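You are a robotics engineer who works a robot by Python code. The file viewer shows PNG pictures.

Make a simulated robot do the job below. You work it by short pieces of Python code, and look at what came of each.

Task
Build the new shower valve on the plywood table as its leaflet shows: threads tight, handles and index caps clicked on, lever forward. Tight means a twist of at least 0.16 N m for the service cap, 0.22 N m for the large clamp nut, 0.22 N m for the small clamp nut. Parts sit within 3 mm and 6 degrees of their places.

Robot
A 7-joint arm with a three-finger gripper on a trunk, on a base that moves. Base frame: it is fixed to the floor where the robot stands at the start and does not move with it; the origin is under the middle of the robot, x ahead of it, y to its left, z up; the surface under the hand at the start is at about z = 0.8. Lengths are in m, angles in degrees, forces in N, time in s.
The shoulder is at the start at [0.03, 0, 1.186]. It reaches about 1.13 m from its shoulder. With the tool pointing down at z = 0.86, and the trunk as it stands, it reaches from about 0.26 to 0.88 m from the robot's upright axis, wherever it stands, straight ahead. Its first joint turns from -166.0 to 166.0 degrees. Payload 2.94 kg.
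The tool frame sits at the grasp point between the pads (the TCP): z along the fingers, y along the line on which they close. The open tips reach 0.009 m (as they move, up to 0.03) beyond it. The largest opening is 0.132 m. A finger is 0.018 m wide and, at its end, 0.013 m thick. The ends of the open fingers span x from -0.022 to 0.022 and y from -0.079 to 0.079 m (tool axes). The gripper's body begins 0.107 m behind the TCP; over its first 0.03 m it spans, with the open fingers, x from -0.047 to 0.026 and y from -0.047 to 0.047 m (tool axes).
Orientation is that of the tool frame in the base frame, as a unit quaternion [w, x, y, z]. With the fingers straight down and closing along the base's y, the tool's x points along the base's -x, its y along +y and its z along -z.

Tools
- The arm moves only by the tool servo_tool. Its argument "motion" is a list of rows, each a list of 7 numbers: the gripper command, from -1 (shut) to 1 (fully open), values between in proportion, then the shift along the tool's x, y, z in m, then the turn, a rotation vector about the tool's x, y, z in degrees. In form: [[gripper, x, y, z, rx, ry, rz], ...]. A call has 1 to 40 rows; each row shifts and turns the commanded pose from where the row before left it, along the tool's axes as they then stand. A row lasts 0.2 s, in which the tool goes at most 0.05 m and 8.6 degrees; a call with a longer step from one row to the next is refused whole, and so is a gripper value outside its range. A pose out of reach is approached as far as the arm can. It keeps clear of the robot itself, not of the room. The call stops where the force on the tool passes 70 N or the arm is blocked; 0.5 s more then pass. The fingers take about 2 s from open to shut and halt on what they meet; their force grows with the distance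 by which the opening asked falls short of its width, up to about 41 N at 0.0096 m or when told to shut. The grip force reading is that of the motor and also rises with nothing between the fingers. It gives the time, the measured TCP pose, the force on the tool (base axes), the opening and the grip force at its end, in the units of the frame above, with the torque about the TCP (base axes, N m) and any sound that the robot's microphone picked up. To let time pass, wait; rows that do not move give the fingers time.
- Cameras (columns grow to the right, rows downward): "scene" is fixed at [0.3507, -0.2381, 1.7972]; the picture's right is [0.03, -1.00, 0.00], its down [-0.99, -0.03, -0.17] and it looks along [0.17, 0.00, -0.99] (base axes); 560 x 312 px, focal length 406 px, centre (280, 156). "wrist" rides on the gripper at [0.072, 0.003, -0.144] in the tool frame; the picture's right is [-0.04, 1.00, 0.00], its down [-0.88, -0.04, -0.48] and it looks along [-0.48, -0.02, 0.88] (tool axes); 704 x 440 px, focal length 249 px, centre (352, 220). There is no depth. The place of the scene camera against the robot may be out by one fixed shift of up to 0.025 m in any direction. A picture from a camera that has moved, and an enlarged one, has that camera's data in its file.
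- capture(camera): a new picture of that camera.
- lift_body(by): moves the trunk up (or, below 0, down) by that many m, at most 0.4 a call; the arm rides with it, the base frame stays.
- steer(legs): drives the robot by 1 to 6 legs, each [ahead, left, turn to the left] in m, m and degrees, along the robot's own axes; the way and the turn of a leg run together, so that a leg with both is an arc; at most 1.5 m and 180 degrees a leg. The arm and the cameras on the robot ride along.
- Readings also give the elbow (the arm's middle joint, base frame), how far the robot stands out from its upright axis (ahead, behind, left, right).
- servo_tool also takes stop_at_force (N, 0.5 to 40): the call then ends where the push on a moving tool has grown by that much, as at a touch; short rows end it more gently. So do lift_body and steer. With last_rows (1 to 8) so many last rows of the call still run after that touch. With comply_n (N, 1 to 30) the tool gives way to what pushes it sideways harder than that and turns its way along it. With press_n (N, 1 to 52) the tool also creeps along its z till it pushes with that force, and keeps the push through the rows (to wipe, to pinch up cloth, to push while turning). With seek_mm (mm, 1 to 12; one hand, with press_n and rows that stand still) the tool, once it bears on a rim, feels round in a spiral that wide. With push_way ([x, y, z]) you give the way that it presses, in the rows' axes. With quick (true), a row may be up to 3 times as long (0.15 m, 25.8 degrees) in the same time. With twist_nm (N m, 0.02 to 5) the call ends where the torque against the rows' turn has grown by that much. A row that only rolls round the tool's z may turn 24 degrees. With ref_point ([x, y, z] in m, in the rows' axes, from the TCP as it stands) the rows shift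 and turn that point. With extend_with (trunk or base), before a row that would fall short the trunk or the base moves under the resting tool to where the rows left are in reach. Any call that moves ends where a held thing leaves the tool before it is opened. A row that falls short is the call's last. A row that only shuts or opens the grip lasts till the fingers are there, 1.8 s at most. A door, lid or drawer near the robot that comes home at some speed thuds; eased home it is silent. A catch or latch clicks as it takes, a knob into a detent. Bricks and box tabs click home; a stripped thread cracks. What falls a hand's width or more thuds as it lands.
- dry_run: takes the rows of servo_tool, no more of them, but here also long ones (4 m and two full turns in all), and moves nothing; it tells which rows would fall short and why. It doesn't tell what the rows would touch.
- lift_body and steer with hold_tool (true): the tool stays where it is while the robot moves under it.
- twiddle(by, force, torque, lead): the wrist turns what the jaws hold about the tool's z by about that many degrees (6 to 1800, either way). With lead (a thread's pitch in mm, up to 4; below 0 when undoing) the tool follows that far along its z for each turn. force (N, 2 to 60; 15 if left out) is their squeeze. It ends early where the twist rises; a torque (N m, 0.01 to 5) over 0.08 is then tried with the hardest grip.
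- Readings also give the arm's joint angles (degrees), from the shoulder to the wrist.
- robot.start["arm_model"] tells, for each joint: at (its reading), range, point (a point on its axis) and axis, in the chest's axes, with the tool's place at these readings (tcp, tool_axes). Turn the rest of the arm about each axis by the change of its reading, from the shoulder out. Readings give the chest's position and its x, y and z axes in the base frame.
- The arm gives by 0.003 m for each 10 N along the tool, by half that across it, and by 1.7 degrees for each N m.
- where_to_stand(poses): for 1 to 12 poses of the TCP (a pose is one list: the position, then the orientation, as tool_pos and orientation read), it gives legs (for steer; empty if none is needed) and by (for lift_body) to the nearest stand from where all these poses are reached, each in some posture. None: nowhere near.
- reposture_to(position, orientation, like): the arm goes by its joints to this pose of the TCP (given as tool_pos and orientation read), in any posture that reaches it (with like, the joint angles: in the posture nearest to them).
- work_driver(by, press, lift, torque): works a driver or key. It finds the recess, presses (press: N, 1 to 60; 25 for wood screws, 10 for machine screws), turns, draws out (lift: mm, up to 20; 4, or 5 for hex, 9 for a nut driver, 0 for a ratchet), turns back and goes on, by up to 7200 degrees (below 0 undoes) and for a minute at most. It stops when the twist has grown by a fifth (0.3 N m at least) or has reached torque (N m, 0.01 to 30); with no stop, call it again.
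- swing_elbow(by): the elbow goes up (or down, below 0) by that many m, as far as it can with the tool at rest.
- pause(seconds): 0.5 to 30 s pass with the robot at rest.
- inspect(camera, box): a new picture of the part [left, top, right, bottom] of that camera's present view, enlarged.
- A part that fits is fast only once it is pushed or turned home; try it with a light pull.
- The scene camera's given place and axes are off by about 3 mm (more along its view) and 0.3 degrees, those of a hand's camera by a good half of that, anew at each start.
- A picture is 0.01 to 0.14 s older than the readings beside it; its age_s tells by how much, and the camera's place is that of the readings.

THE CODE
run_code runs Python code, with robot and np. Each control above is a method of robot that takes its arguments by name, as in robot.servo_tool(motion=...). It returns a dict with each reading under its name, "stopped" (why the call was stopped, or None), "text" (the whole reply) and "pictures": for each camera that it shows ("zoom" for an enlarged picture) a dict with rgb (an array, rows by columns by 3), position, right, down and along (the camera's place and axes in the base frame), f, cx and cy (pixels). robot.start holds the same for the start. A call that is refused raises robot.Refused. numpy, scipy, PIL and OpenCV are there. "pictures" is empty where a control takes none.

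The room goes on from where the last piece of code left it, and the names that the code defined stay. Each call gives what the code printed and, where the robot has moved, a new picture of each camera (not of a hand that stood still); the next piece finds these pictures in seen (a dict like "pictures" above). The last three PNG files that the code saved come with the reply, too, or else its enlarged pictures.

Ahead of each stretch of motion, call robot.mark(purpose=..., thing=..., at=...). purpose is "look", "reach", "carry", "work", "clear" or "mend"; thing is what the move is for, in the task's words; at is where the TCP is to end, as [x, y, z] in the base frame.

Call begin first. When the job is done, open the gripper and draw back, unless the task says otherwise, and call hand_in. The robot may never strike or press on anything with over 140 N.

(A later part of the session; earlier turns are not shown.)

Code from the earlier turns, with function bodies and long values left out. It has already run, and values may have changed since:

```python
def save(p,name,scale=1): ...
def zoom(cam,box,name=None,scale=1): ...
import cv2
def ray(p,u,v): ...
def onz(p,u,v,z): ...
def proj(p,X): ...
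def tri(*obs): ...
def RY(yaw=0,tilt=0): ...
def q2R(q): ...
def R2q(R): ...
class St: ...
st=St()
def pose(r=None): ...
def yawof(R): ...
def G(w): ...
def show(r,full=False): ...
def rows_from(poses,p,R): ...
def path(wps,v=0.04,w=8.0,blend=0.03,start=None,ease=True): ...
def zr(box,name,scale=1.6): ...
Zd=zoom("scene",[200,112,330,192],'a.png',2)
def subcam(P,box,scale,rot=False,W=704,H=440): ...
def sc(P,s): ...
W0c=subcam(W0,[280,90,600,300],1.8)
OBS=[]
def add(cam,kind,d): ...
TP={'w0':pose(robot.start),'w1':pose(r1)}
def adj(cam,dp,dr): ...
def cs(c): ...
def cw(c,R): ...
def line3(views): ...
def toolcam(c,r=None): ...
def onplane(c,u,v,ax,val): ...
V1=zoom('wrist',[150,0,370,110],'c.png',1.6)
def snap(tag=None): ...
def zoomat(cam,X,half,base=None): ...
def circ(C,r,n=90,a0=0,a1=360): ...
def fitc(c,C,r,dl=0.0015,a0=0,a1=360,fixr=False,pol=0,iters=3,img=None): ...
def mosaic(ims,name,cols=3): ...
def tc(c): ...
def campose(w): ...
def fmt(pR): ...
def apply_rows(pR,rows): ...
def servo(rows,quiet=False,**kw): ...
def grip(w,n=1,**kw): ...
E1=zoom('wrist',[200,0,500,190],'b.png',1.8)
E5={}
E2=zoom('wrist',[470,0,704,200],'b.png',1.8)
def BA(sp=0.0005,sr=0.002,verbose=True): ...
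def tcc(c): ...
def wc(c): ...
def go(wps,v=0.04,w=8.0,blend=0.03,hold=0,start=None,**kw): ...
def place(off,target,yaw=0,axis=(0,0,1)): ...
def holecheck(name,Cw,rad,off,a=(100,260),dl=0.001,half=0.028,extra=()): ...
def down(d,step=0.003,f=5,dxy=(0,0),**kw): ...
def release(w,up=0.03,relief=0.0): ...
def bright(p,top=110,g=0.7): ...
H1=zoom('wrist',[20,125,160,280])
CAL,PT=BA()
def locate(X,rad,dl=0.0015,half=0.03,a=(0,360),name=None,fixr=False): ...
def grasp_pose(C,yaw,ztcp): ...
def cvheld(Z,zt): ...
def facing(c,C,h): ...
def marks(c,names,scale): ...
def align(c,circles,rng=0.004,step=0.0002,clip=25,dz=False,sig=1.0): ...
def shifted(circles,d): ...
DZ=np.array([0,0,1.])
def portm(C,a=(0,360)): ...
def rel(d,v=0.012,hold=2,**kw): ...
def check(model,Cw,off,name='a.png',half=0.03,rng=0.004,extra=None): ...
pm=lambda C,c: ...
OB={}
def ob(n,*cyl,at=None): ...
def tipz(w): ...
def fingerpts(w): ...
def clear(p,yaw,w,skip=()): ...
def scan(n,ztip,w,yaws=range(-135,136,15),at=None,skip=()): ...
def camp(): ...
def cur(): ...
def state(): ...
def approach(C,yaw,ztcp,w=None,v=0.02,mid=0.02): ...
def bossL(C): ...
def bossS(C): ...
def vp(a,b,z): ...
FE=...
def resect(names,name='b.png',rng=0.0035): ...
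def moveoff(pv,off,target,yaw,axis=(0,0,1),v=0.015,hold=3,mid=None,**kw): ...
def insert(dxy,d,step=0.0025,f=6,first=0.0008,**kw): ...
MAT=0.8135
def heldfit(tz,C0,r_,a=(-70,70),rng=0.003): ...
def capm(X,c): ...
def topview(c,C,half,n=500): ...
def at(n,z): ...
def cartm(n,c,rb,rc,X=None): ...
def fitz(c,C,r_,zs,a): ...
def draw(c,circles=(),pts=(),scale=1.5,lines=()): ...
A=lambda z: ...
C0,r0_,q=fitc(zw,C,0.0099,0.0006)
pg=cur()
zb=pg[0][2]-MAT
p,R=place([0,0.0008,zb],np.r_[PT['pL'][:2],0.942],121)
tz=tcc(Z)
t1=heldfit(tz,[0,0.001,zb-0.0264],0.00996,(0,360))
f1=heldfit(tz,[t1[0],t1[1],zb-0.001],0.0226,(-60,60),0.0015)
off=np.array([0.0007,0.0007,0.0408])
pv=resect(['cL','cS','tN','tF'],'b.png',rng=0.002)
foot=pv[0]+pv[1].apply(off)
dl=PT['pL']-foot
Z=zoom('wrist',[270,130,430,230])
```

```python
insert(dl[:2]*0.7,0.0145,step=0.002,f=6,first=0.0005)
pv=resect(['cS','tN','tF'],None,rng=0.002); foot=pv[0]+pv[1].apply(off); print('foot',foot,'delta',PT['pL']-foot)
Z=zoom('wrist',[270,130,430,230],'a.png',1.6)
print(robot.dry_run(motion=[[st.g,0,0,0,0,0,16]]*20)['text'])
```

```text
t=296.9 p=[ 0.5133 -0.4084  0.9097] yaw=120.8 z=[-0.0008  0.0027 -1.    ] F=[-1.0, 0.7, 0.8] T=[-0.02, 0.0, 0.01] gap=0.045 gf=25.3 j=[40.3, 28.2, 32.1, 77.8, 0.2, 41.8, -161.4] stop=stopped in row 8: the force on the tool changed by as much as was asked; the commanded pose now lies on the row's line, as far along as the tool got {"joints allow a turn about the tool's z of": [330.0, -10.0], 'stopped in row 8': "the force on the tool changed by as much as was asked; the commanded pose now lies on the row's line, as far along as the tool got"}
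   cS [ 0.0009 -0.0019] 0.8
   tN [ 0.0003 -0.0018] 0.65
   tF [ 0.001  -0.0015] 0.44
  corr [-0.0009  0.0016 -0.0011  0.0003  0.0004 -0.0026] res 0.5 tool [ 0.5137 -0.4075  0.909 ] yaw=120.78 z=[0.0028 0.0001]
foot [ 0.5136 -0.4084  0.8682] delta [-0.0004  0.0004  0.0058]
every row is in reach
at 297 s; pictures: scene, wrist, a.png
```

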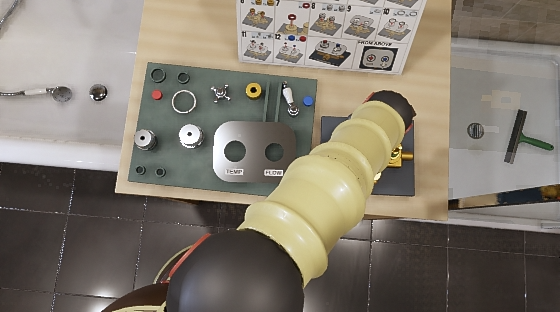

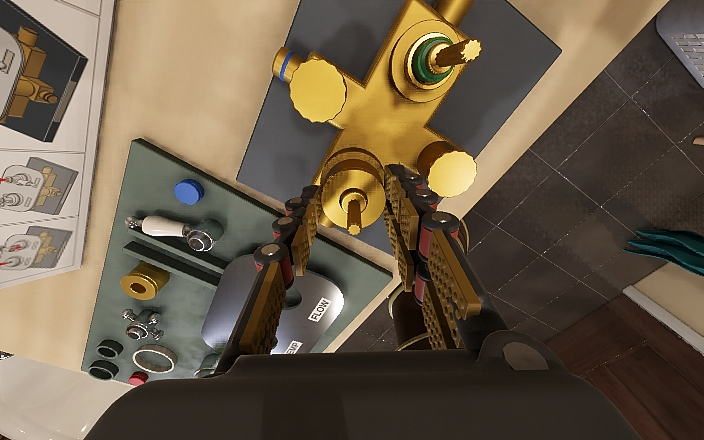

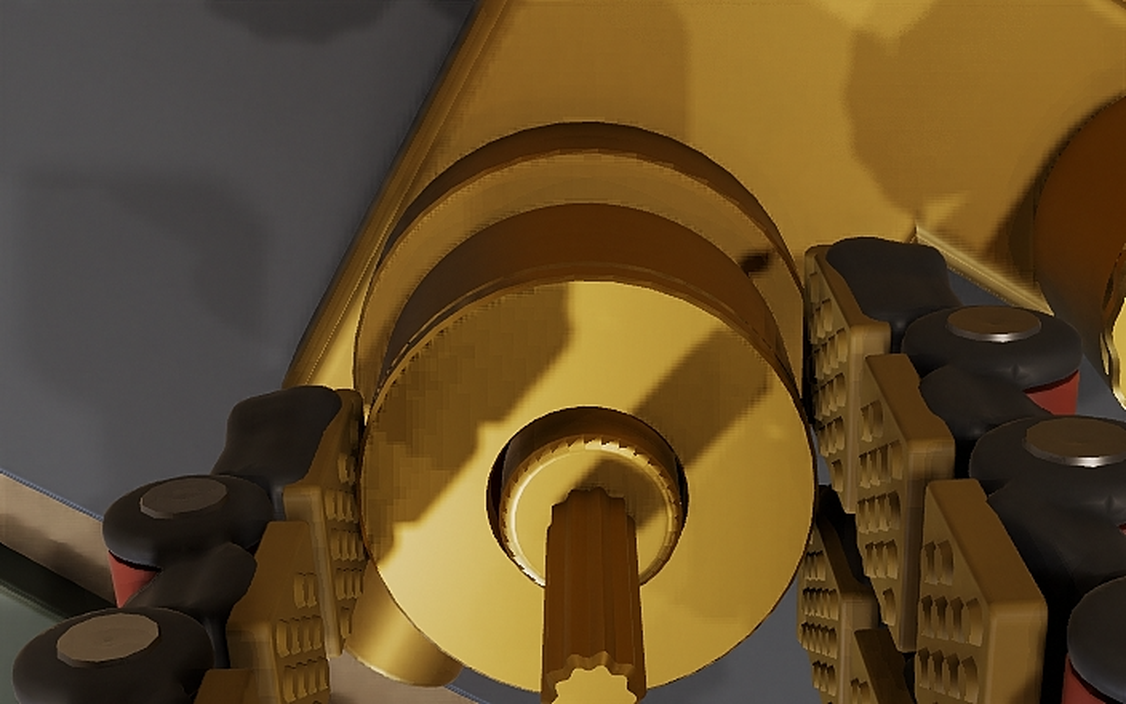

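```python
robot.mark(purpose="work",thing="large clamp nut",at=list(map(float,cur()[0]-[0,0,0.0045])))
rows=[[st.g,0,0,0,0,0,8]]+[[st.g,0,0,0,0,0,16]]*19+[[st.g,0,0,0,0,0,8]]
r=servo(rows,press_n=5,twist_nm=0.14)
if r['stopped'] is None:
    r=robot.twiddle(by=1100,force=18,torque=0.31,lead=1.5); st.r=r; print(r['text']); st.g=G(r['finger_gap'])
Z=zoom('wrist',[270,130,430,230],'a.png',1.5)
```

```text
t=301.5 p=[ 0.5127 -0.4082  0.9074] yaw=161.0 z=[ 0. -0. -1.] F=[0.1, -3.3, 2.5] T=[-0.05, 0.01, 0.03] gap=0.045 gf=24.8 j=[40.3, 28.2, 32.1, 77.9, 0.1, 41.5, 158.5] stop=None {"joints allow a turn about the tool's z of": [10.0, -330.0]}
t: 368.5
tool_pos: [0.5134, -0.4091, 0.9043]
orientation: [-0.003, 0.19, 0.982, 0.004]
wrist_force: [-0.6, 0.3, 0.0]
mean force: [0.05, -0.02, -0.1]
ft_torque: [-0.01, 0.05, -0.03]
finger_gap: 0.0676
grasp_force: 0.1
joint angles: [40.4, 29.0, 31.6, 77.6, 0.4, 42.0, -18.9]
elbow: [0.2766, -0.2134, 1.4577]
trunk travel left (down, up): [-0.253, 0.287]
robot x, y, heading: [-0.0008, 0.004, 0.0]
stands out: [0.581, 0.27, 0.27, 0.477]
chest position: [0.0048, -0.0035, 1.1883]
chest axes: [[1.0, 0.0, -0.0044], [0.0, 1.0, 0.0024], [0.0044, -0.0024, 1.0]]
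fingers rolled: 764.0
strokes: 7
stopped: the twist at the wrist rose to the torque asked for
at 369 s; pictures: scene, wrist, a.png
```

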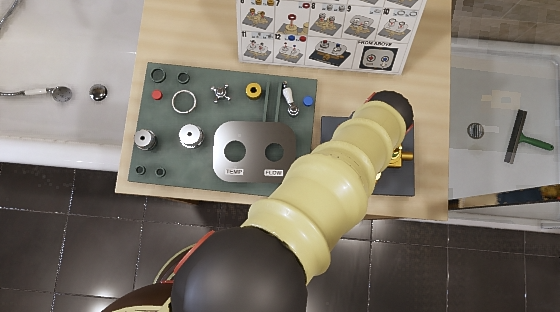

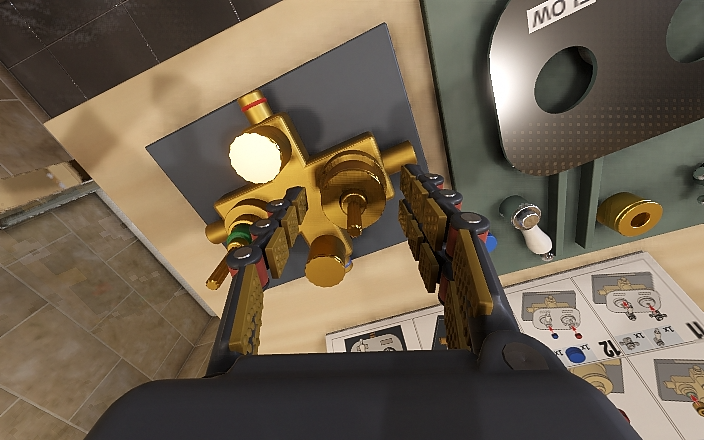

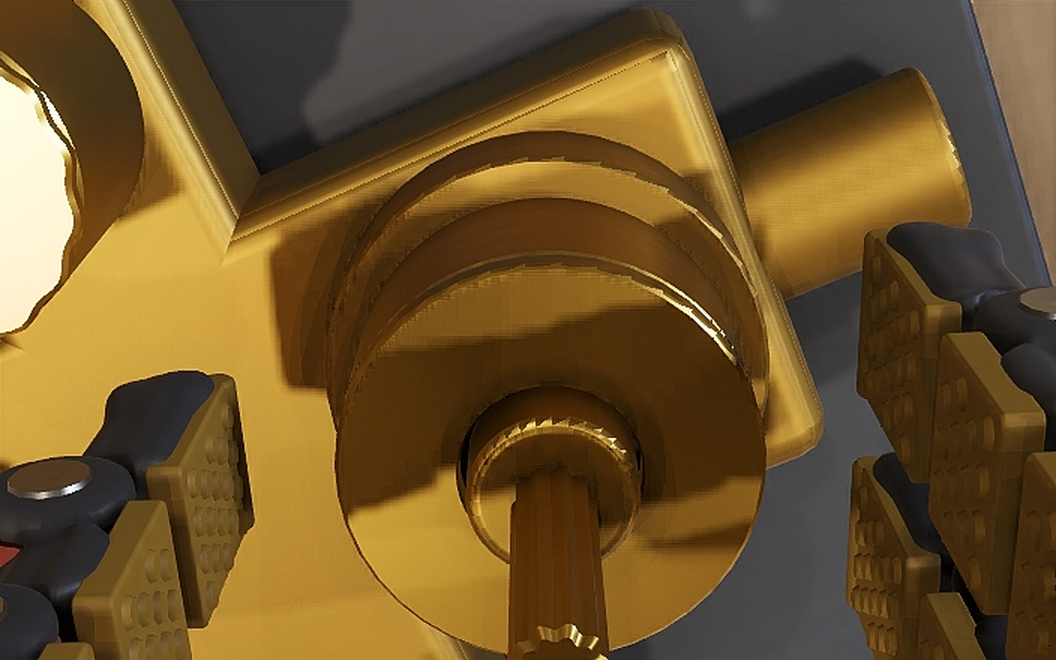

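```python
pc,Rc=cur()
X=PT['nutS']; p,R=grasp_pose(X,80,0.8555)
robot.mark(purpose="reach",thing="small clamp nut",at=list(map(float,p)))
go([(pc+[0,0,0.03],Rc,None),(pc+[0,0,0.095],Rc,G(0.06)),(p+[-0.012,-0.02,0.10],R,G(0.048)),(p+[0,0,0.07],R,None),(p+[0,0,0.045],R,None)],hold=3)
state()
z=zoomat('wrist',X,0.035); zw=wc(z)
d,s=align(zw,[(X,0.0083),(X,0.0182)],0.003); C=X+d; print(C,s)
C1,r1_,q=fitc(zw,C,0.0182,0.001); print(C1,r1_,q); C0,r0_,q=fitc(zw,C,0.0083,0.0008); print(C0,r0_,q)
C2,r2_,q=fitc(zw,[C[0],C[1],MAT+0.0005],0.0186,0.001,*facing(zw,X,70)); print(C2,r2_,q)
save(draw(zw,[(C1,r1_),(C0,r0_),(C2,r2_)],scale=1.6),'a.png')
zoom('scene',[340,110,410,190],'b.png',2);
```

```text
t=373.4 p=[ 0.6685 -0.1724  0.9018] yaw=79.9 z=[ 0.0051 -0.0061 -1.    ] F=[-0.1, -0.1, 0.0] T=[-0.02, -0.02, -0.02] gap=0.0481 gf=0.0 j=[15.1, 32.4, 30.1, 73.7, -0.4, 43.1, -94.8] stop=None {'mean force': [0.39, -0.04, -0.32], "joints allow a turn about the tool's z of": [260.0, -70.0]}
cmd [ 0.6673 -0.1729  0.9005] yaw=80.00 z=[-0. -0.] | cam [ 0.6692 -0.173   0.9015] yaw=79.96 z=[ 0.0041 -0.0076] | fused [ 0.6688 -0.1727  0.9017] yaw=79.95 z=[ 0.0046 -0.0069]
[ 0.6674 -0.1729  0.8395] 0.7942118549487353
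[ 0.6674 -0.1729  0.8395] 0.018515064576147044 1.0
[ 0.6674 -0.1729  0.8395] 0.008519339012106754 1.0
[ 0.6673 -0.1734  0.814 ] 0.01849882880781504 0.975
at 373 s; pictures: scene, wrist, a.png, b.png
```

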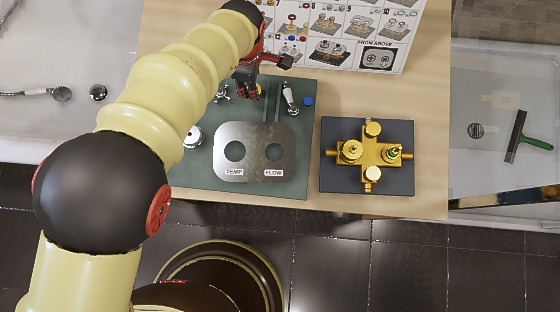

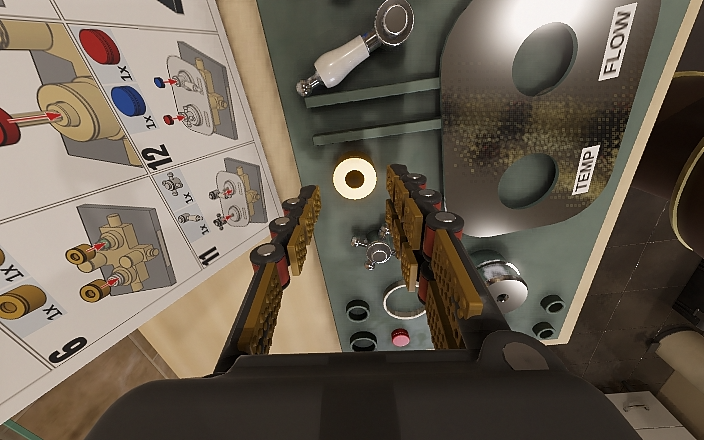

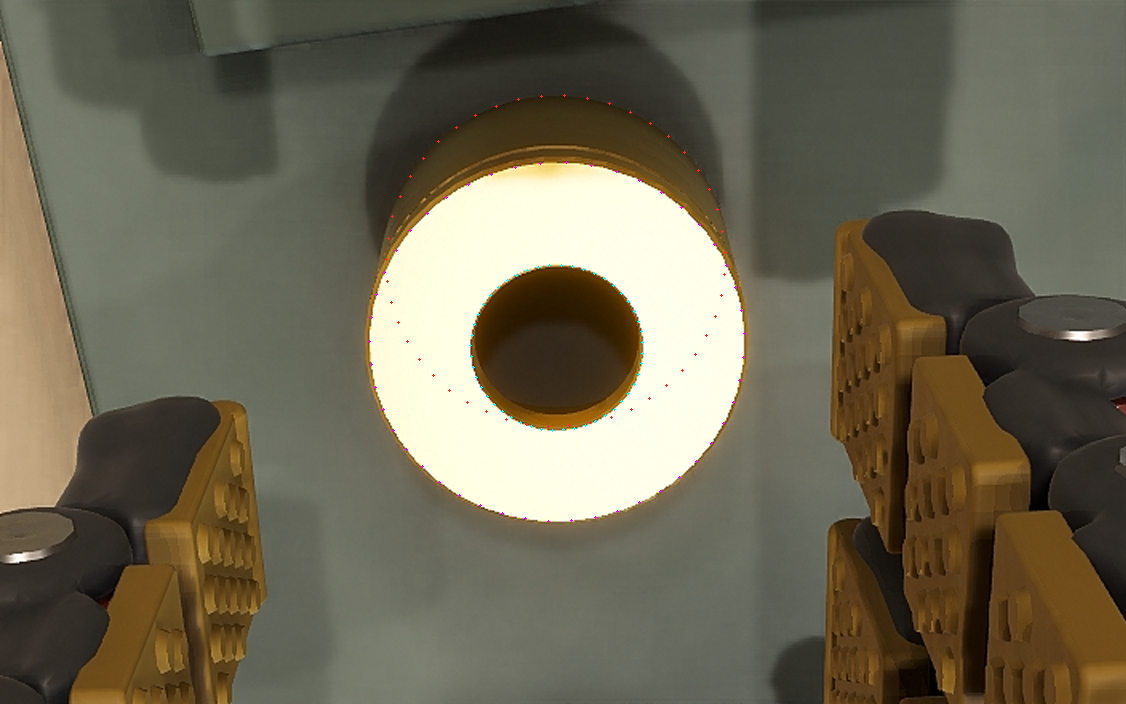

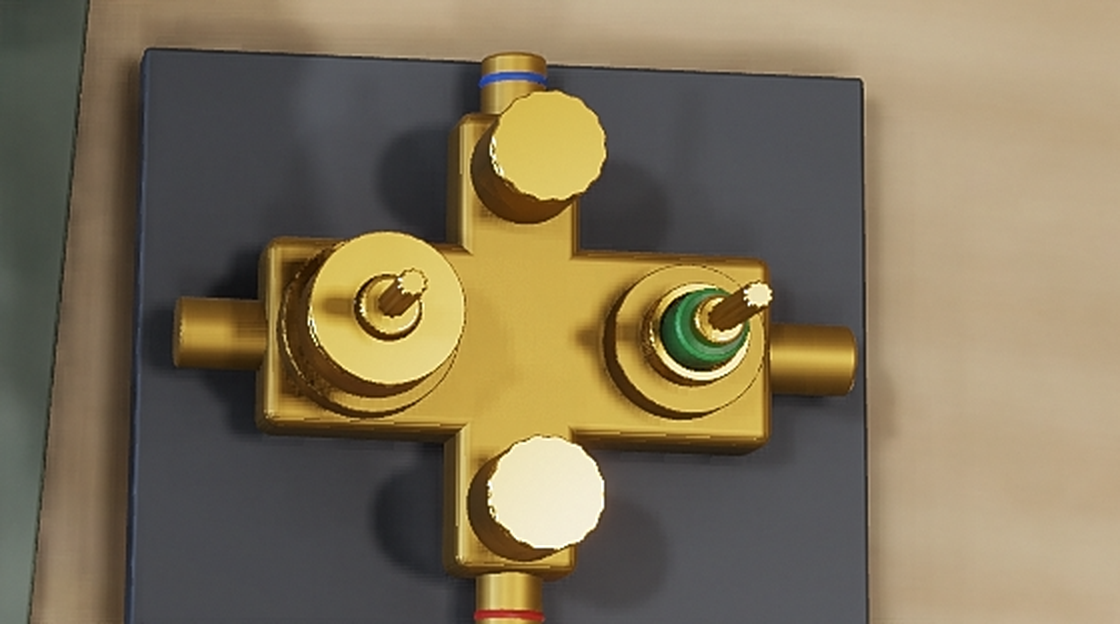

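```python
CnutS=C0.copy()
w12=robot.capture(camera='wrist')['pictures']['wrist']; TP['w12']=campose(w12); add(z,'w12',{'nutS':proj(zw,C0)})
L12=zoom('wrist',[275,0,445,106],'a.png',1.8)
P12=zoom('wrist',[400,0,704,250],'b.png',1.8)
Q12=zoom('wrist',[0,20,240,190]); save(np.rot90(Q12['rgb'],1),'c.png',1.6)
```

```text
at 373 s; pictures: a.png, b.png, c.png
```

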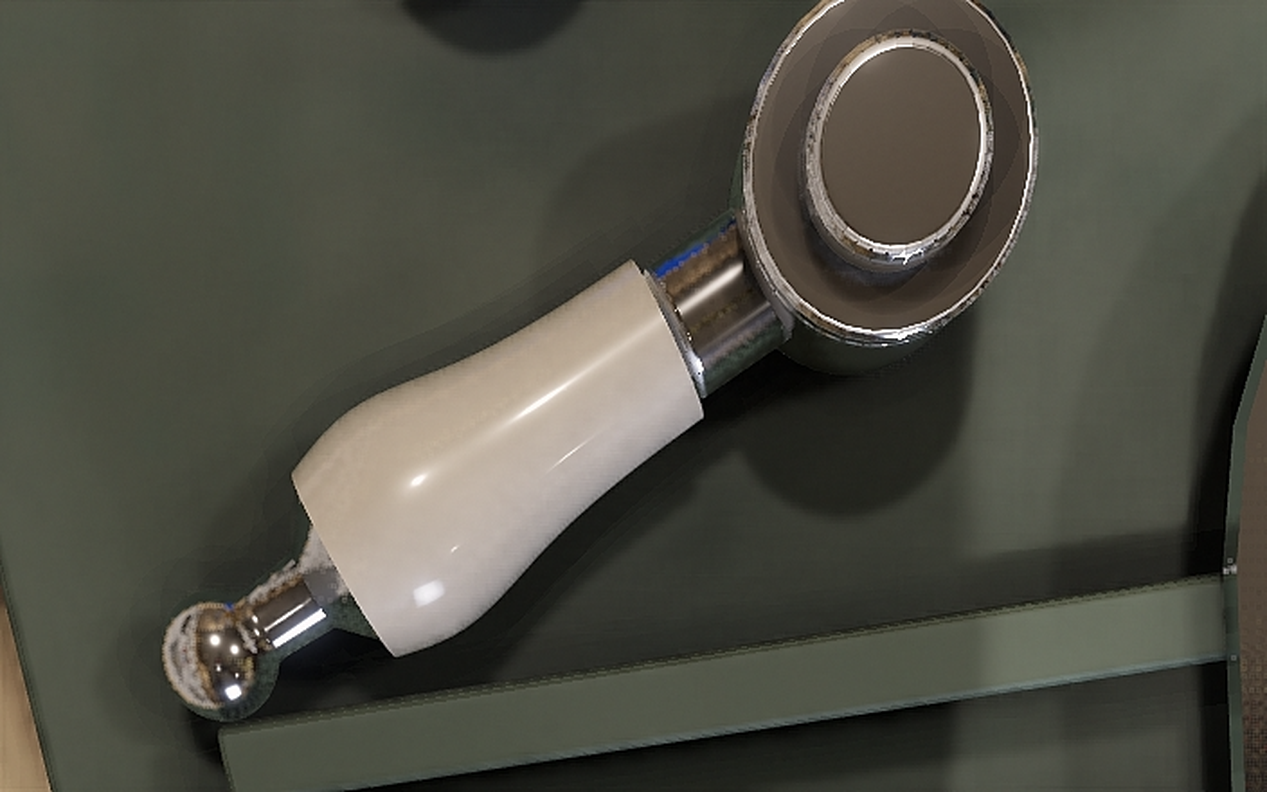

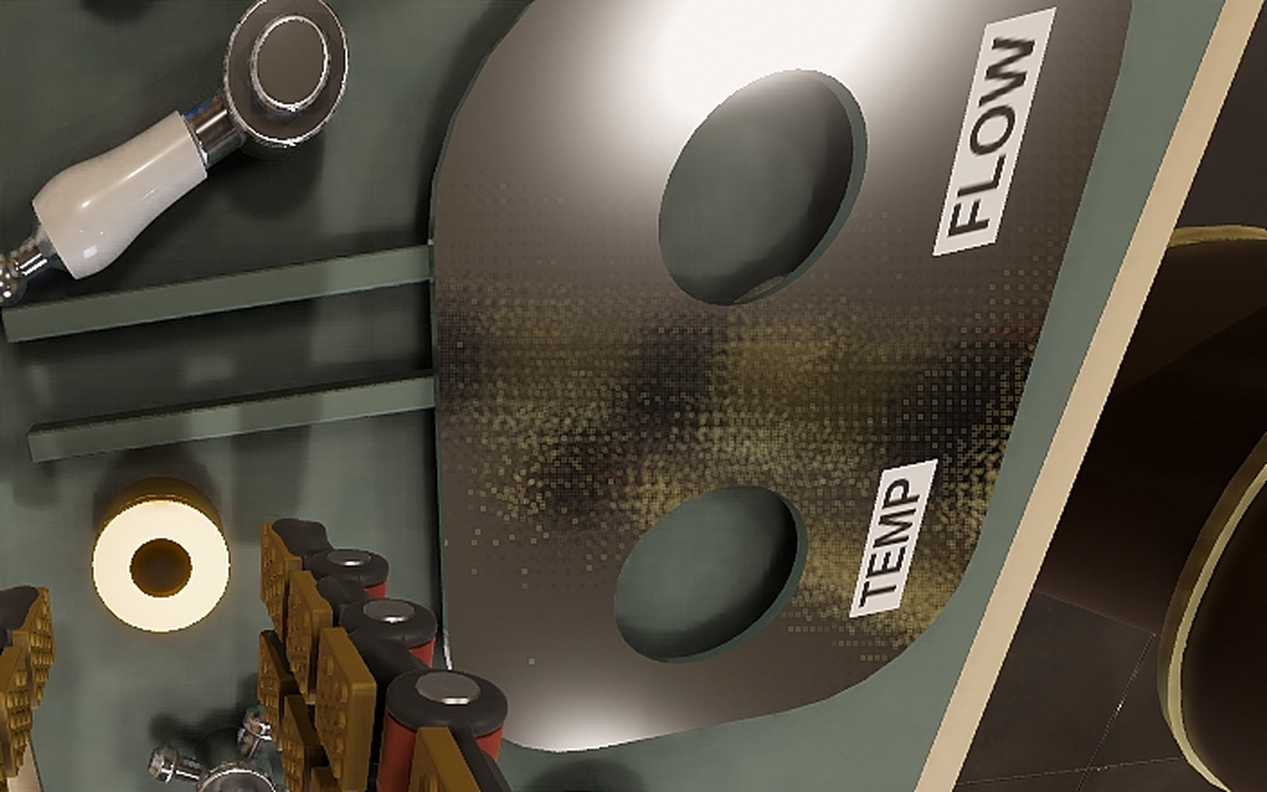

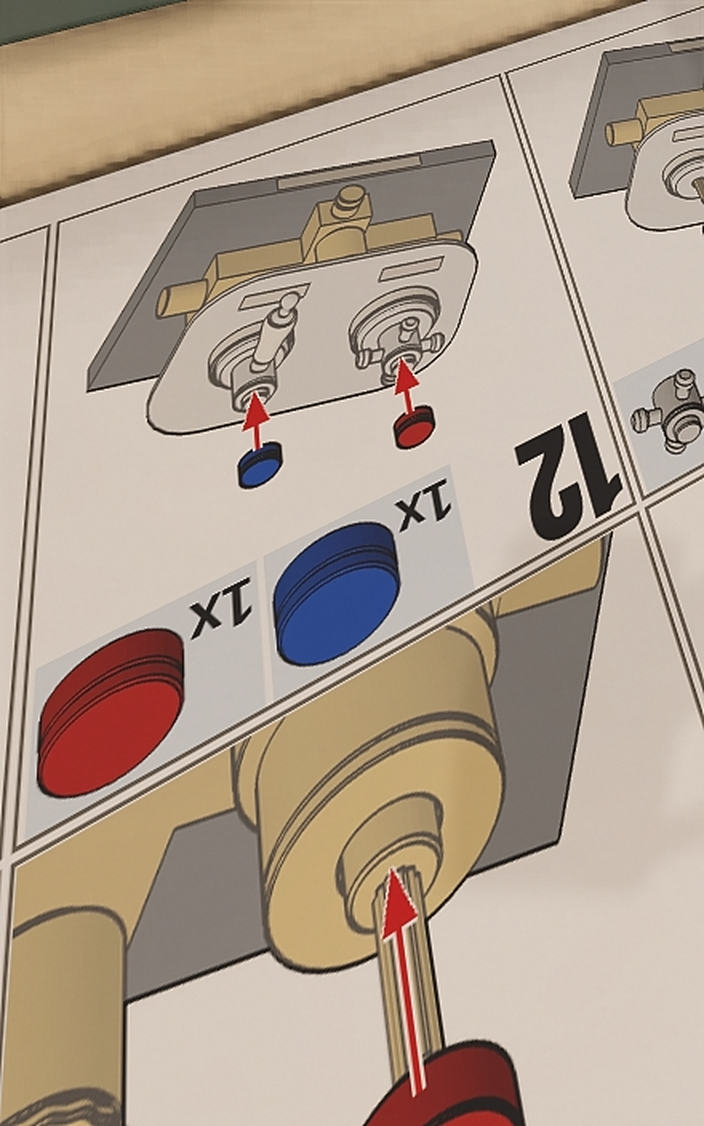

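```python
approach(CnutS,80,0.8555,0.047); state()
grip(0.031); pg=cur(); state()
zb=pg[0][2]-MAT; print('foot z in tool',zb)
p,R=place([0,0.0008,zb],np.r_[PT['pS'][:2],0.942],114)
robot.mark(purpose="carry",thing="small clamp nut",at=list(map(float,p-[0,0,0.075])))
go([(pg[0]+[0,0,0.03],None,None),(pg[0]+[-0.01,-0.01,0.125],None,None),(p+[0.03,0.03,0.014],R,None),(p,R,None)],hold=3,start=pg)
state(); OB.pop('nutS')
Z=zoom('wrist',[270,130,430,230]); tz=tcc(Z)
t1=heldfit(tz,[0,0.001,zb-0.026],0.0085,(0,360)); f1=heldfit(tz,[t1[0],t1[1],zb-0.001],0.0188,(-60,60),0.0015)
save(draw(tz,[(f1,0.0188),(t1,0.0085)],scale=1.6),'a.png')
```

```text
t=374.7 p=[ 0.6666 -0.1731  0.855 ] yaw=80.0 z=[-0.0026  0.0031 -1.    ] F=[-0.4, 0.2, -0.4] T=[0.0, -0.01, 0.04] gap=0.0466 gf=0.0 j=[15.4, 36.4, 31.3, 72.0, 0.4, 40.1, -95.7] stop=None {"joints allow a turn about the tool's z of": [260.0, -70.0]}
cmd [ 0.6678 -0.1727  0.8555] yaw=80.00 z=[ 0. -0.] | cam [ 0.6661 -0.1739  0.8544] yaw=79.99 z=[-0.0008  0.0019] | fused [ 0.6664 -0.1735  0.8547] yaw=80.00 z=[-0.0017  0.0025]
t=375.6 p=[ 0.6665 -0.1736  0.8553] yaw=80.0 z=[-0.0041  0.0018 -1.    ] F=[-0.2, -1.0, 1.1] T=[0.01, 0.03, 0.01] gap=0.0376 gf=24.3 j=[15.4, 36.4, 31.2, 71.9, 0.4, 40.3, -95.8] stop=None {'mean force': [-0.17, 0.14, -0.03], "joints allow a turn about the tool's z of": [260.0, -70.0]}
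cmd [ 0.6678 -0.1727  0.8555] yaw=80.00 z=[ 0. -0.] | cam [ 0.666  -0.1743  0.8546] yaw=79.99 z=[-0.0018  0.0023] | fused [ 0.6662 -0.1739  0.855 ] yaw=80.01 z=[-0.003   0.0021]
foot z in tool 0.04146884624653169
t=379.1 p=[ 0.5115 -0.5046  0.9827] yaw=114.1 z=[ 0. -0. -1.] F=[-0.4, 0.2, -0.6] T=[0.01, -0.02, 0.01] gap=0.0376 gf=24.5 j=[46.5, 32.6, 24.6, 68.5, 0.2, 53.9, -160.7] stop=None {'mean force': [0.04, -0.18, -1.13], "joints allow a turn about the tool's z of": [330.0, -10.0]}
cmd [ 0.5119 -0.5037  0.9835] yaw=114.00 z=[ 0. -0.] | cam [ 0.5126 -0.5048  0.9829] yaw=114.14 z=[ 0.003  -0.0021] | fused [ 0.512  -0.5047  0.9828] yaw=114.11 z=[ 0.0015 -0.0011]
held [-0.0013  0.0007  0.0155] 0.94
held [-0.0009  0.0006  0.0405] 0.78
at 379 s; pictures: scene, wrist, a.png
```

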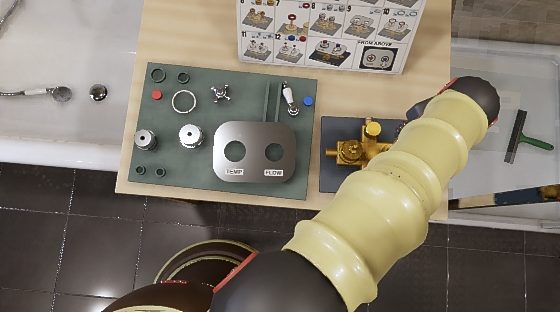

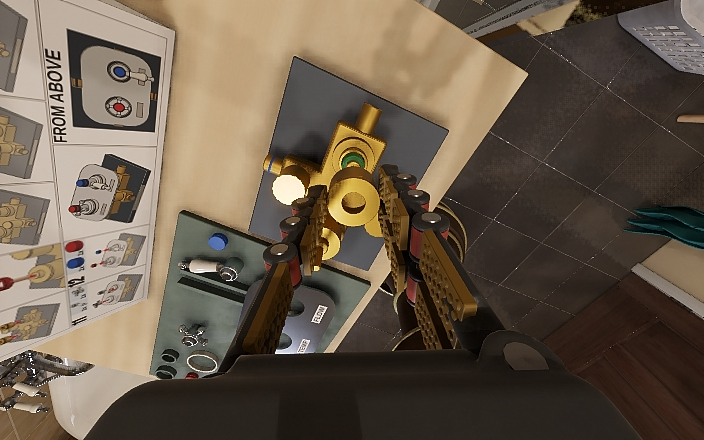

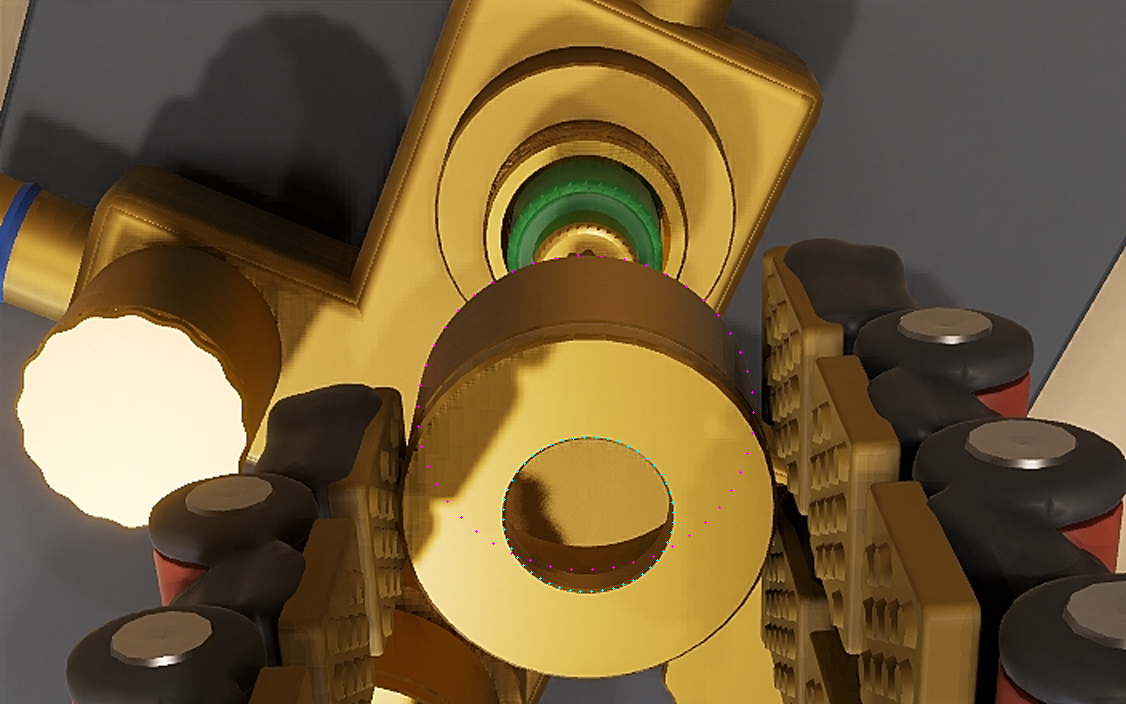

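```python
off=np.array([-0.0011,0.0007,0.0413])
st.arc=70; st.arc2=100
pv=resect(['cS','tF'],'c.png',rng=0.002); foot=pv[0]+pv[1].apply(off); print('delta',PT['pS']-foot)
moveoff(pv,off,PT['pS']+[0,0,0.004],114,v=0.015,mid=0.05)
st.arc2=65
pv=resect(['cS','tF'],'b.png',rng=0.002); foot=pv[0]+pv[1].apply(off); dl=PT['pS']-foot; print('delta',dl)
Z=zoom('wrist',[270,130,430,230]); save(draw(st.fix(Z),[(PT['pS']-0.012*DZ,0.0225),(foot,0.0188),(np.r_[PT['pS'][:2],0.9307],0.004)],scale=1.6),'a.png')
```

```text
cS [ 0.0008 -0.0012] 0.96
   tF [ 0.0009 -0.0009] 0.75
  corr [-0.0007  0.0011 -0.0005  0.0005  0.0005 -0.    ] res 0.3 tool [ 0.5118 -0.5037  0.9824] yaw=114.13 z=[ 0.0025 -0.0016]
delta [ 0.0004 -0.001  -0.0671]
t=381.1 p=[ 0.5126 -0.5057  0.9192] yaw=114.1 z=[ 0. -0. -1.] F=[0.3, -0.3, -1.2] T=[0.02, -0.01, 0.01] gap=0.0376 gf=24.0 j=[46.4, 36.9, 26.6, 67.3, 0.2, 48.8, -160.7] stop=None {'mean force': [-0.22, 0.13, -0.99], "joints allow a turn about the tool's z of": [330.0, -10.0]}
   cS [ 0.0008 -0.0013] 0.64
   tF [ 0.0007 -0.0014] 0.67
  corr [-0.0007  0.0011  0.0002  0.0005  0.0003  0.0002] res 0.1 tool [ 0.5134 -0.5048  0.9187] yaw=114.06 z=[ 0.0029 -0.0007]
delta [-0.0012  0.0001 -0.0034]
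at 381 s; pictures: scene, wrist, c.png, b.png, a.png
```

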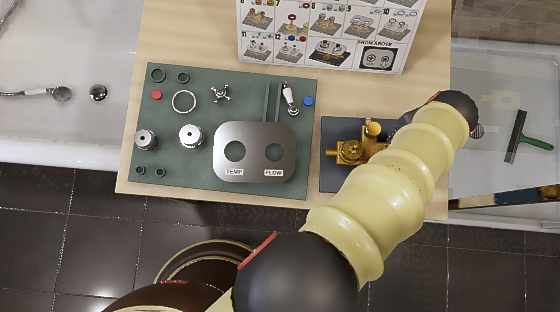

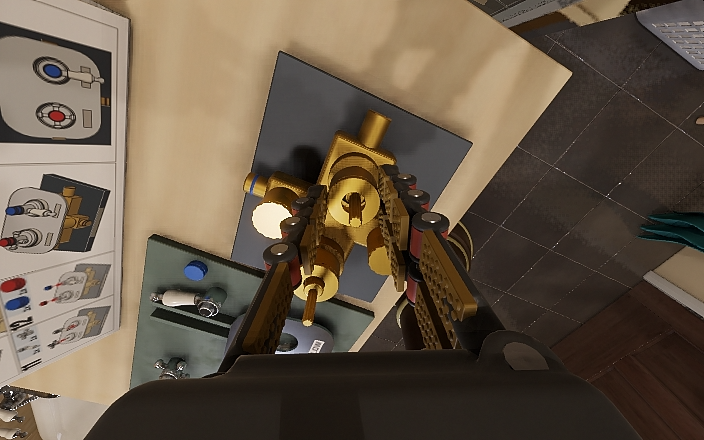

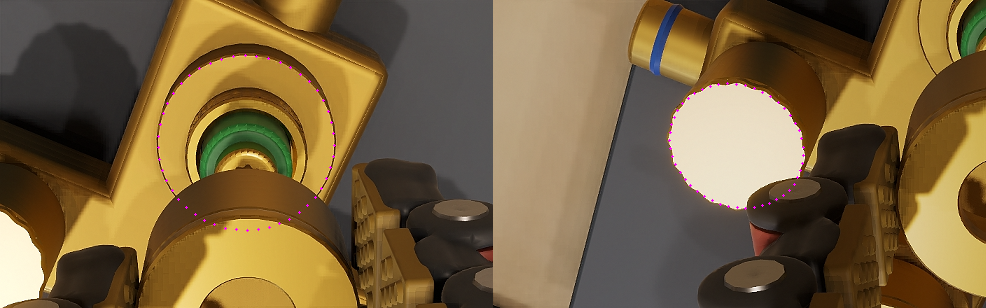

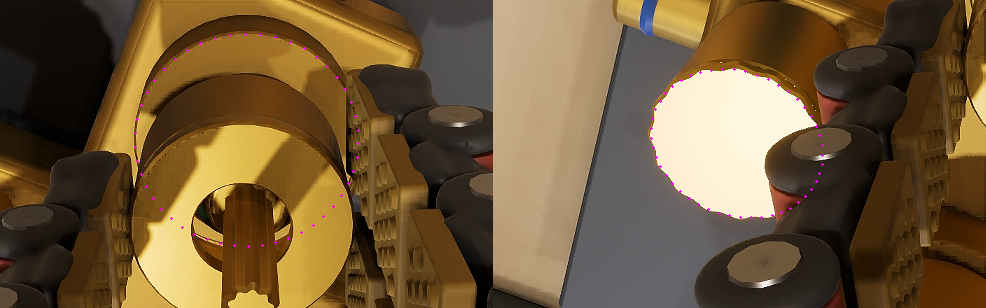

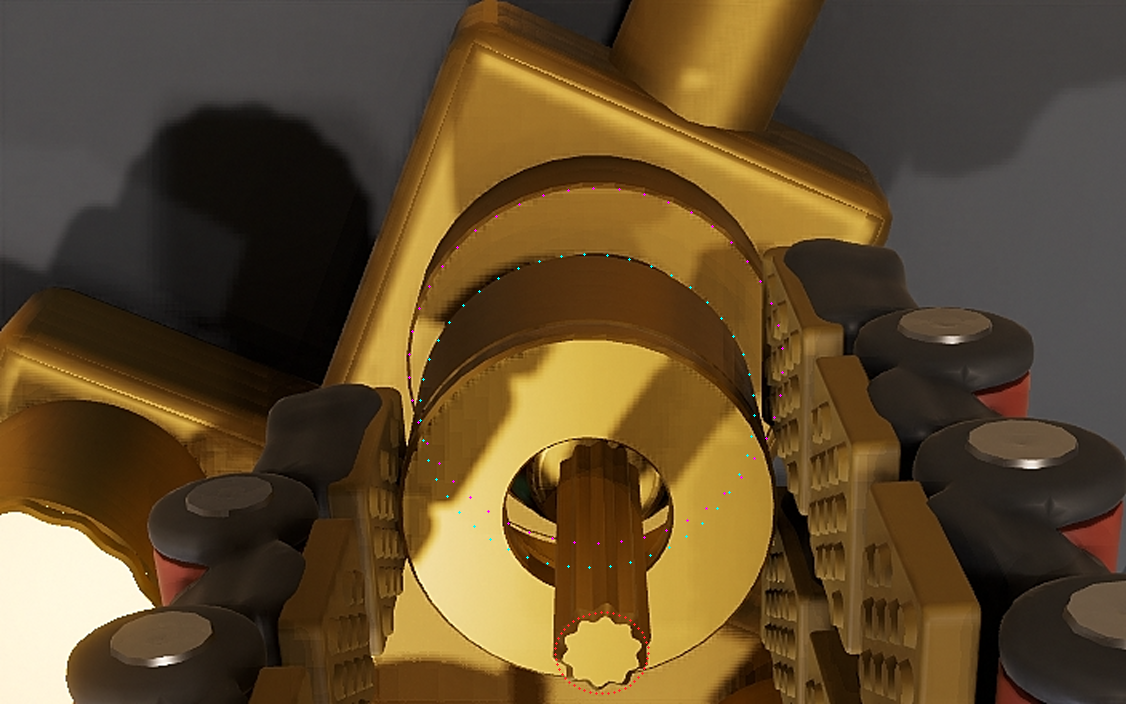

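```python
insert(dl[:2]*0.85,0.0145,step=0.002,f=6,first=0.0003)
st.arc2=55
pv=resect(['cS','tF'],None,rng=0.002); foot=pv[0]+pv[1].apply(off); print('foot',foot,'delta',PT['pS']-foot)
Z=zoom('wrist',[270,130,430,230],'a.png',1.6)
print(robot.dry_run(motion=[[st.g,0,0,0,0,0,16]]*20)['text'])
```

```text
t=383.6 p=[ 0.5126 -0.5059  0.91  ] yaw=114.1 z=[ 0. -0. -1.] F=[-0.8, -1.1, 0.8] T=[0.0, 0.01, -0.03] gap=0.0376 gf=23.7 j=[46.5, 37.5, 26.9, 67.2, 0.1, 48.0, -160.7] stop=stopped in row 9: the force on the tool changed by as much as was asked; the commanded pose now lies on the row's line, as far along as the tool got {"joints allow a turn about the tool's z of": [330.0, -10.0], 'stopped in row 9': "the force on the tool changed by as much as was asked; the commanded pose now lies on the row's line, as far along as the tool got"}
   cS [-0.0004 -0.002 ] 0.61
   tF [-0.0001 -0.0017] 0.63
  corr [ 0.0002  0.0022 -0.0008  0.0004 -0.0002  0.0001] res 0.3 tool [ 0.5119 -0.5045  0.9089] yaw=114.07 z=[ 0.0037 -0.0025]
foot [ 0.511  -0.5039  0.8676] delta [ 0.0002 -0.0001  0.0064]
every row is in reach
at 384 s; pictures: scene, wrist, a.png
```

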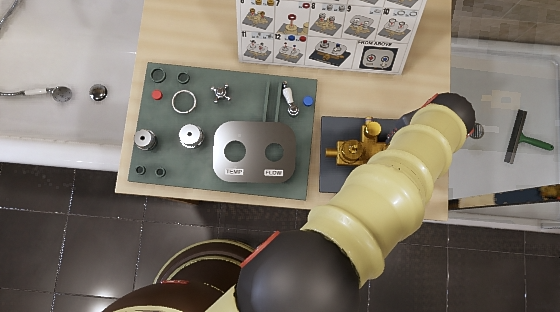

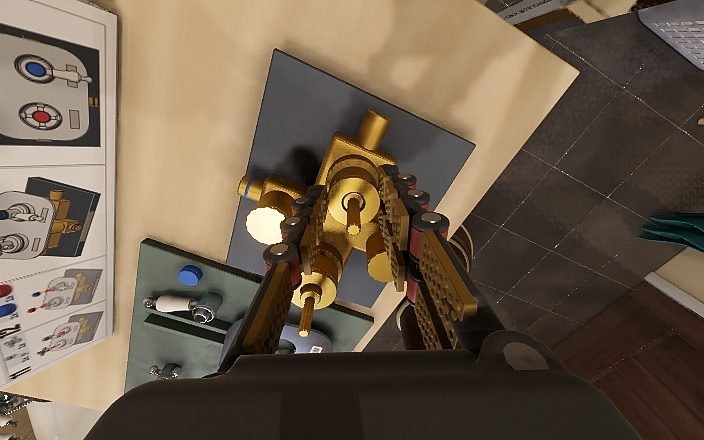

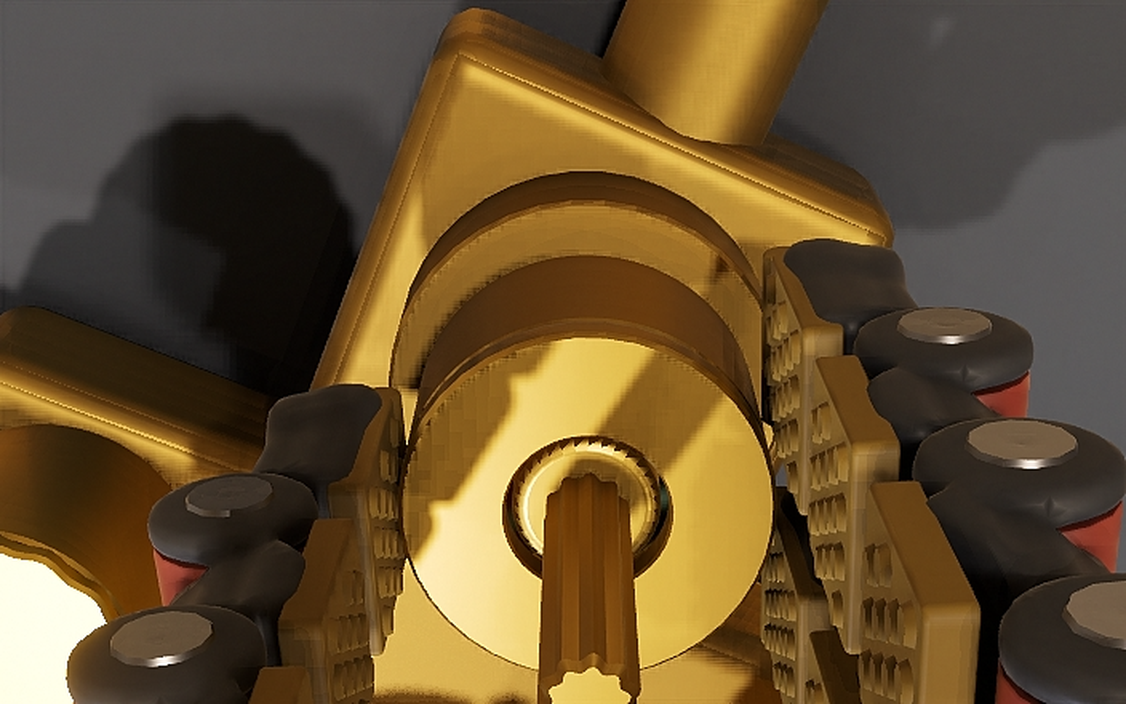

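```python
robot.mark(purpose="work",thing="small clamp nut",at=list(map(float,cur()[0]-[0,0,0.0045])))
rows=[[st.g,0,0,0,0,0,8]]+[[st.g,0,0,0,0,0,16]]*19+[[st.g,0,0,0,0,0,8]]
r=servo(rows,press_n=5,twist_nm=0.14)
if r['stopped'] is None:
    r=robot.twiddle(by=1100,force=18,torque=0.31,lead=1.5); st.r=r; print(r['text']); st.g=G(r['finger_gap'])
Z=zoom('wrist',[270,130,430,230],'a.png',1.5)
```

```text
t=388.2 p=[ 0.5131 -0.5056  0.9079] yaw=153.8 z=[ 0.0005  0.0019 -1.    ] F=[0.6, -0.6, 5.5] T=[0.01, 0.02, 0.02] gap=0.0376 gf=24.1 j=[46.5, 37.9, 26.7, 67.1, 0.3, 48.2, 159.6] stop=None {"joints allow a turn about the tool's z of": [10.0, -330.0]}
t: 453.9
tool_pos: [0.5116, -0.5054, 0.9039]
orientation: [-0.005, 0.221, 0.975, 0.008]
wrist_force: [0.4, 0.1, 0.4]
mean force: [0.06, -0.15, 0.01]
ft_torque: [-0.02, 0.02, 0.01]
finger_gap: 0.0556
grasp_force: 0.1
joint angles: [46.7, 38.5, 26.7, 66.3, 0.8, 49.1, -21.7]
elbow: [0.2763, -0.2613, 1.4204]
trunk travel left (down, up): [-0.253, 0.287]
robot x, y, heading: [-0.0008, 0.004, 0.0]
stands out: [0.578, 0.27, 0.27, 0.576]
chest position: [0.0045, -0.005, 1.1876]
chest axes: [[1.0, 0.0, -0.0044], [0.0, 1.0, 0.0032], [0.0044, -0.0032, 1.0]]
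fingers rolled: 764.0
strokes: 7
stopped: the twist at the wrist rose to the torque asked for
at 454 s; pictures: scene, wrist, a.png
```

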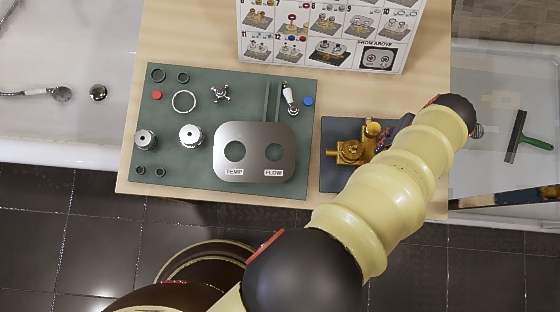

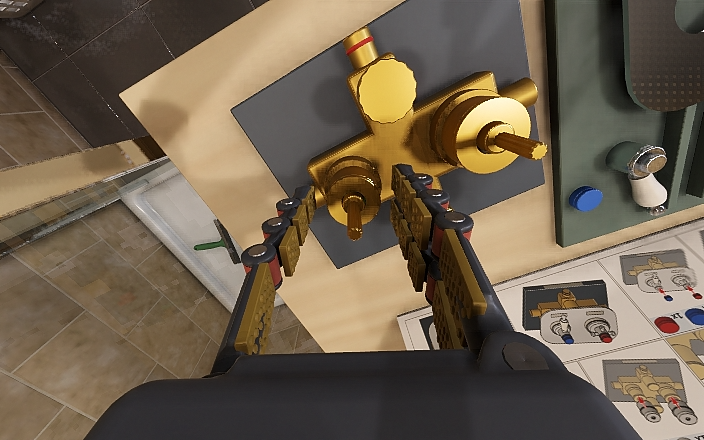

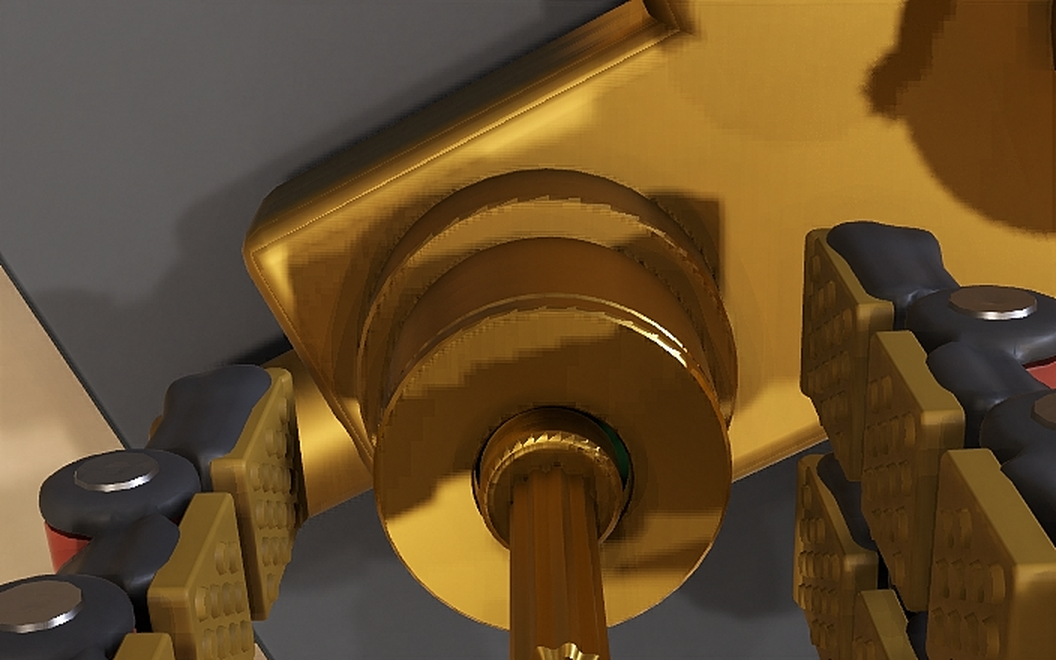

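```python
add(sc(P12,1.8),'w12',dict(fA=(985,24),fB=(1055,8),fC=(993,242),fD=(933,255),tA=(884,470),tB=(937,460),tC=(896,607),tD=(850,617),lever=(291,62),railL=(30,445),railR=(4,326)))
add(sc(E2,1.8),'w5',dict(fA=(756,200),fB=(779,122),fC=(982,113),fD=(955,191),tA=(1186,181),tB=(1221,102)))
add(sc(H1,1.6),'w7',dict(fA=(174,568),fB=(102,544),fC=(83,384),fD=(161,412),tA=(142,194),tB=(56,161)))
add(sc(Zd,2),'s',dict(tA=(390,445),tB=(389,490),tC=(246,486),tD=(247,441),fD=(556,449)))
add(W0c,'w0',dict(fA=(222,251),fB=(219,213),fC=(333,209),fD=(333,247)))
CALb,P2=BA(0.0008,0.002,verbose=False)
for n in('fA','fB','fC','fD','tA','tB','tC','tD','holeL','holeS','railL','railR','lever','matFR'): print(n,P2[n])
ims=[]
for o in OBS:
    if o[0] in('slvL','slvS') and 'rgb' in o[1] and o[2] in('w9','w11','w7'):
        c=o[1]; u,v=o[3]; im=np.asarray(c['rgb'])[max(int(v)-70,0):int(v)+70,int(u)-70:int(u)+70].astype(float)
        ims.append(cv2.resize(np.clip(255*(im/60)**0.7,0,255).astype(np.uint8),(350,350))); print(o[0],o[2])
mosaic(ims,'a.png',len(ims))
```

```text
cost 90.39707920110003 n 482
scene [-0.0079 -0.0076  0.006   0.0002  0.0016 -0.0029] [0.0024 0.0027 0.0021 0.0026 0.0025 0.0015]
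wrist [-0.0002 -0.0003  0.001  -0.0006 -0.0027  0.001 ] [0.0004 0.0004 0.0016 0.001  0.0012 0.0014]
['w0', 'w1', 'w2', 'w3', 'w4', 'w5', 'w6', 'w7', 'w9', 'w10', 'w8', 'w11', 'w12']
[[ 0.0001 -0.0002  0.0005  0.0001 -0.0005 -0.0006]
 [ 0.0005 -0.0006  0.0004  0.0017 -0.0003  0.001 ]
 [ 0.0017 -0.0003 -0.0005 -0.0018 -0.0003 -0.0008]
 [ 0.      0.0001 -0.0004 -0.0011  0.0009  0.0002]
 [-0.0013 -0.0002 -0.0006  0.0004  0.0007  0.0006]
 [ 0.0006  0.      0.0004  0.0002 -0.     -0.0008]
 [-0.0002  0.0002 -0.0001  0.0003  0.0001 -0.0003]
 [ 0.0006  0.0003 -0.0003 -0.0017 -0.001   0.0002]
 [-0.0003 -0.0002  0.0008 -0.0006 -0.0008  0.0012]
 [-0.0001 -0.     -0.0007 -0.0001  0.0002 -0.0005]
 [-0.0007  0.0013 -0.0004 -0.0002  0.      0.0001]
 [-0.0003 -0.0005  0.0015 -0.0002 -0.0023 -0.0009]
 [-0.0003  0.0004 -0.0002 -0.0003  0.0013  0.0006]]
fA [ 0.4707 -0.2492  0.8294]
fB [ 0.4566 -0.2491  0.8288]
fC [ 0.4569 -0.2051  0.8283]
fD [ 0.4709 -0.2052  0.8289]
tA [ 0.4711 -0.1535  0.828 ]
tB [ 0.4572 -0.1535  0.8275]
tC [ 0.4573 -0.1092  0.8261]
tD [ 0.4711 -0.1093  0.8275]
holeL [ 0.5133 -0.1321  0.8307]
holeS [ 0.5128 -0.2274  0.8317]
railL [ 0.6946 -0.209   0.8279]
railR [ 0.6925 -0.2386  0.8269]
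lever [ 0.6185 -0.2726  0.8458]
matFR [ 0.7066 -0.3323  0.8138]
slvL w7
slvS w9
slvL w9
slvS w11
slvL w11
at 454 s; pictures: a.png
```

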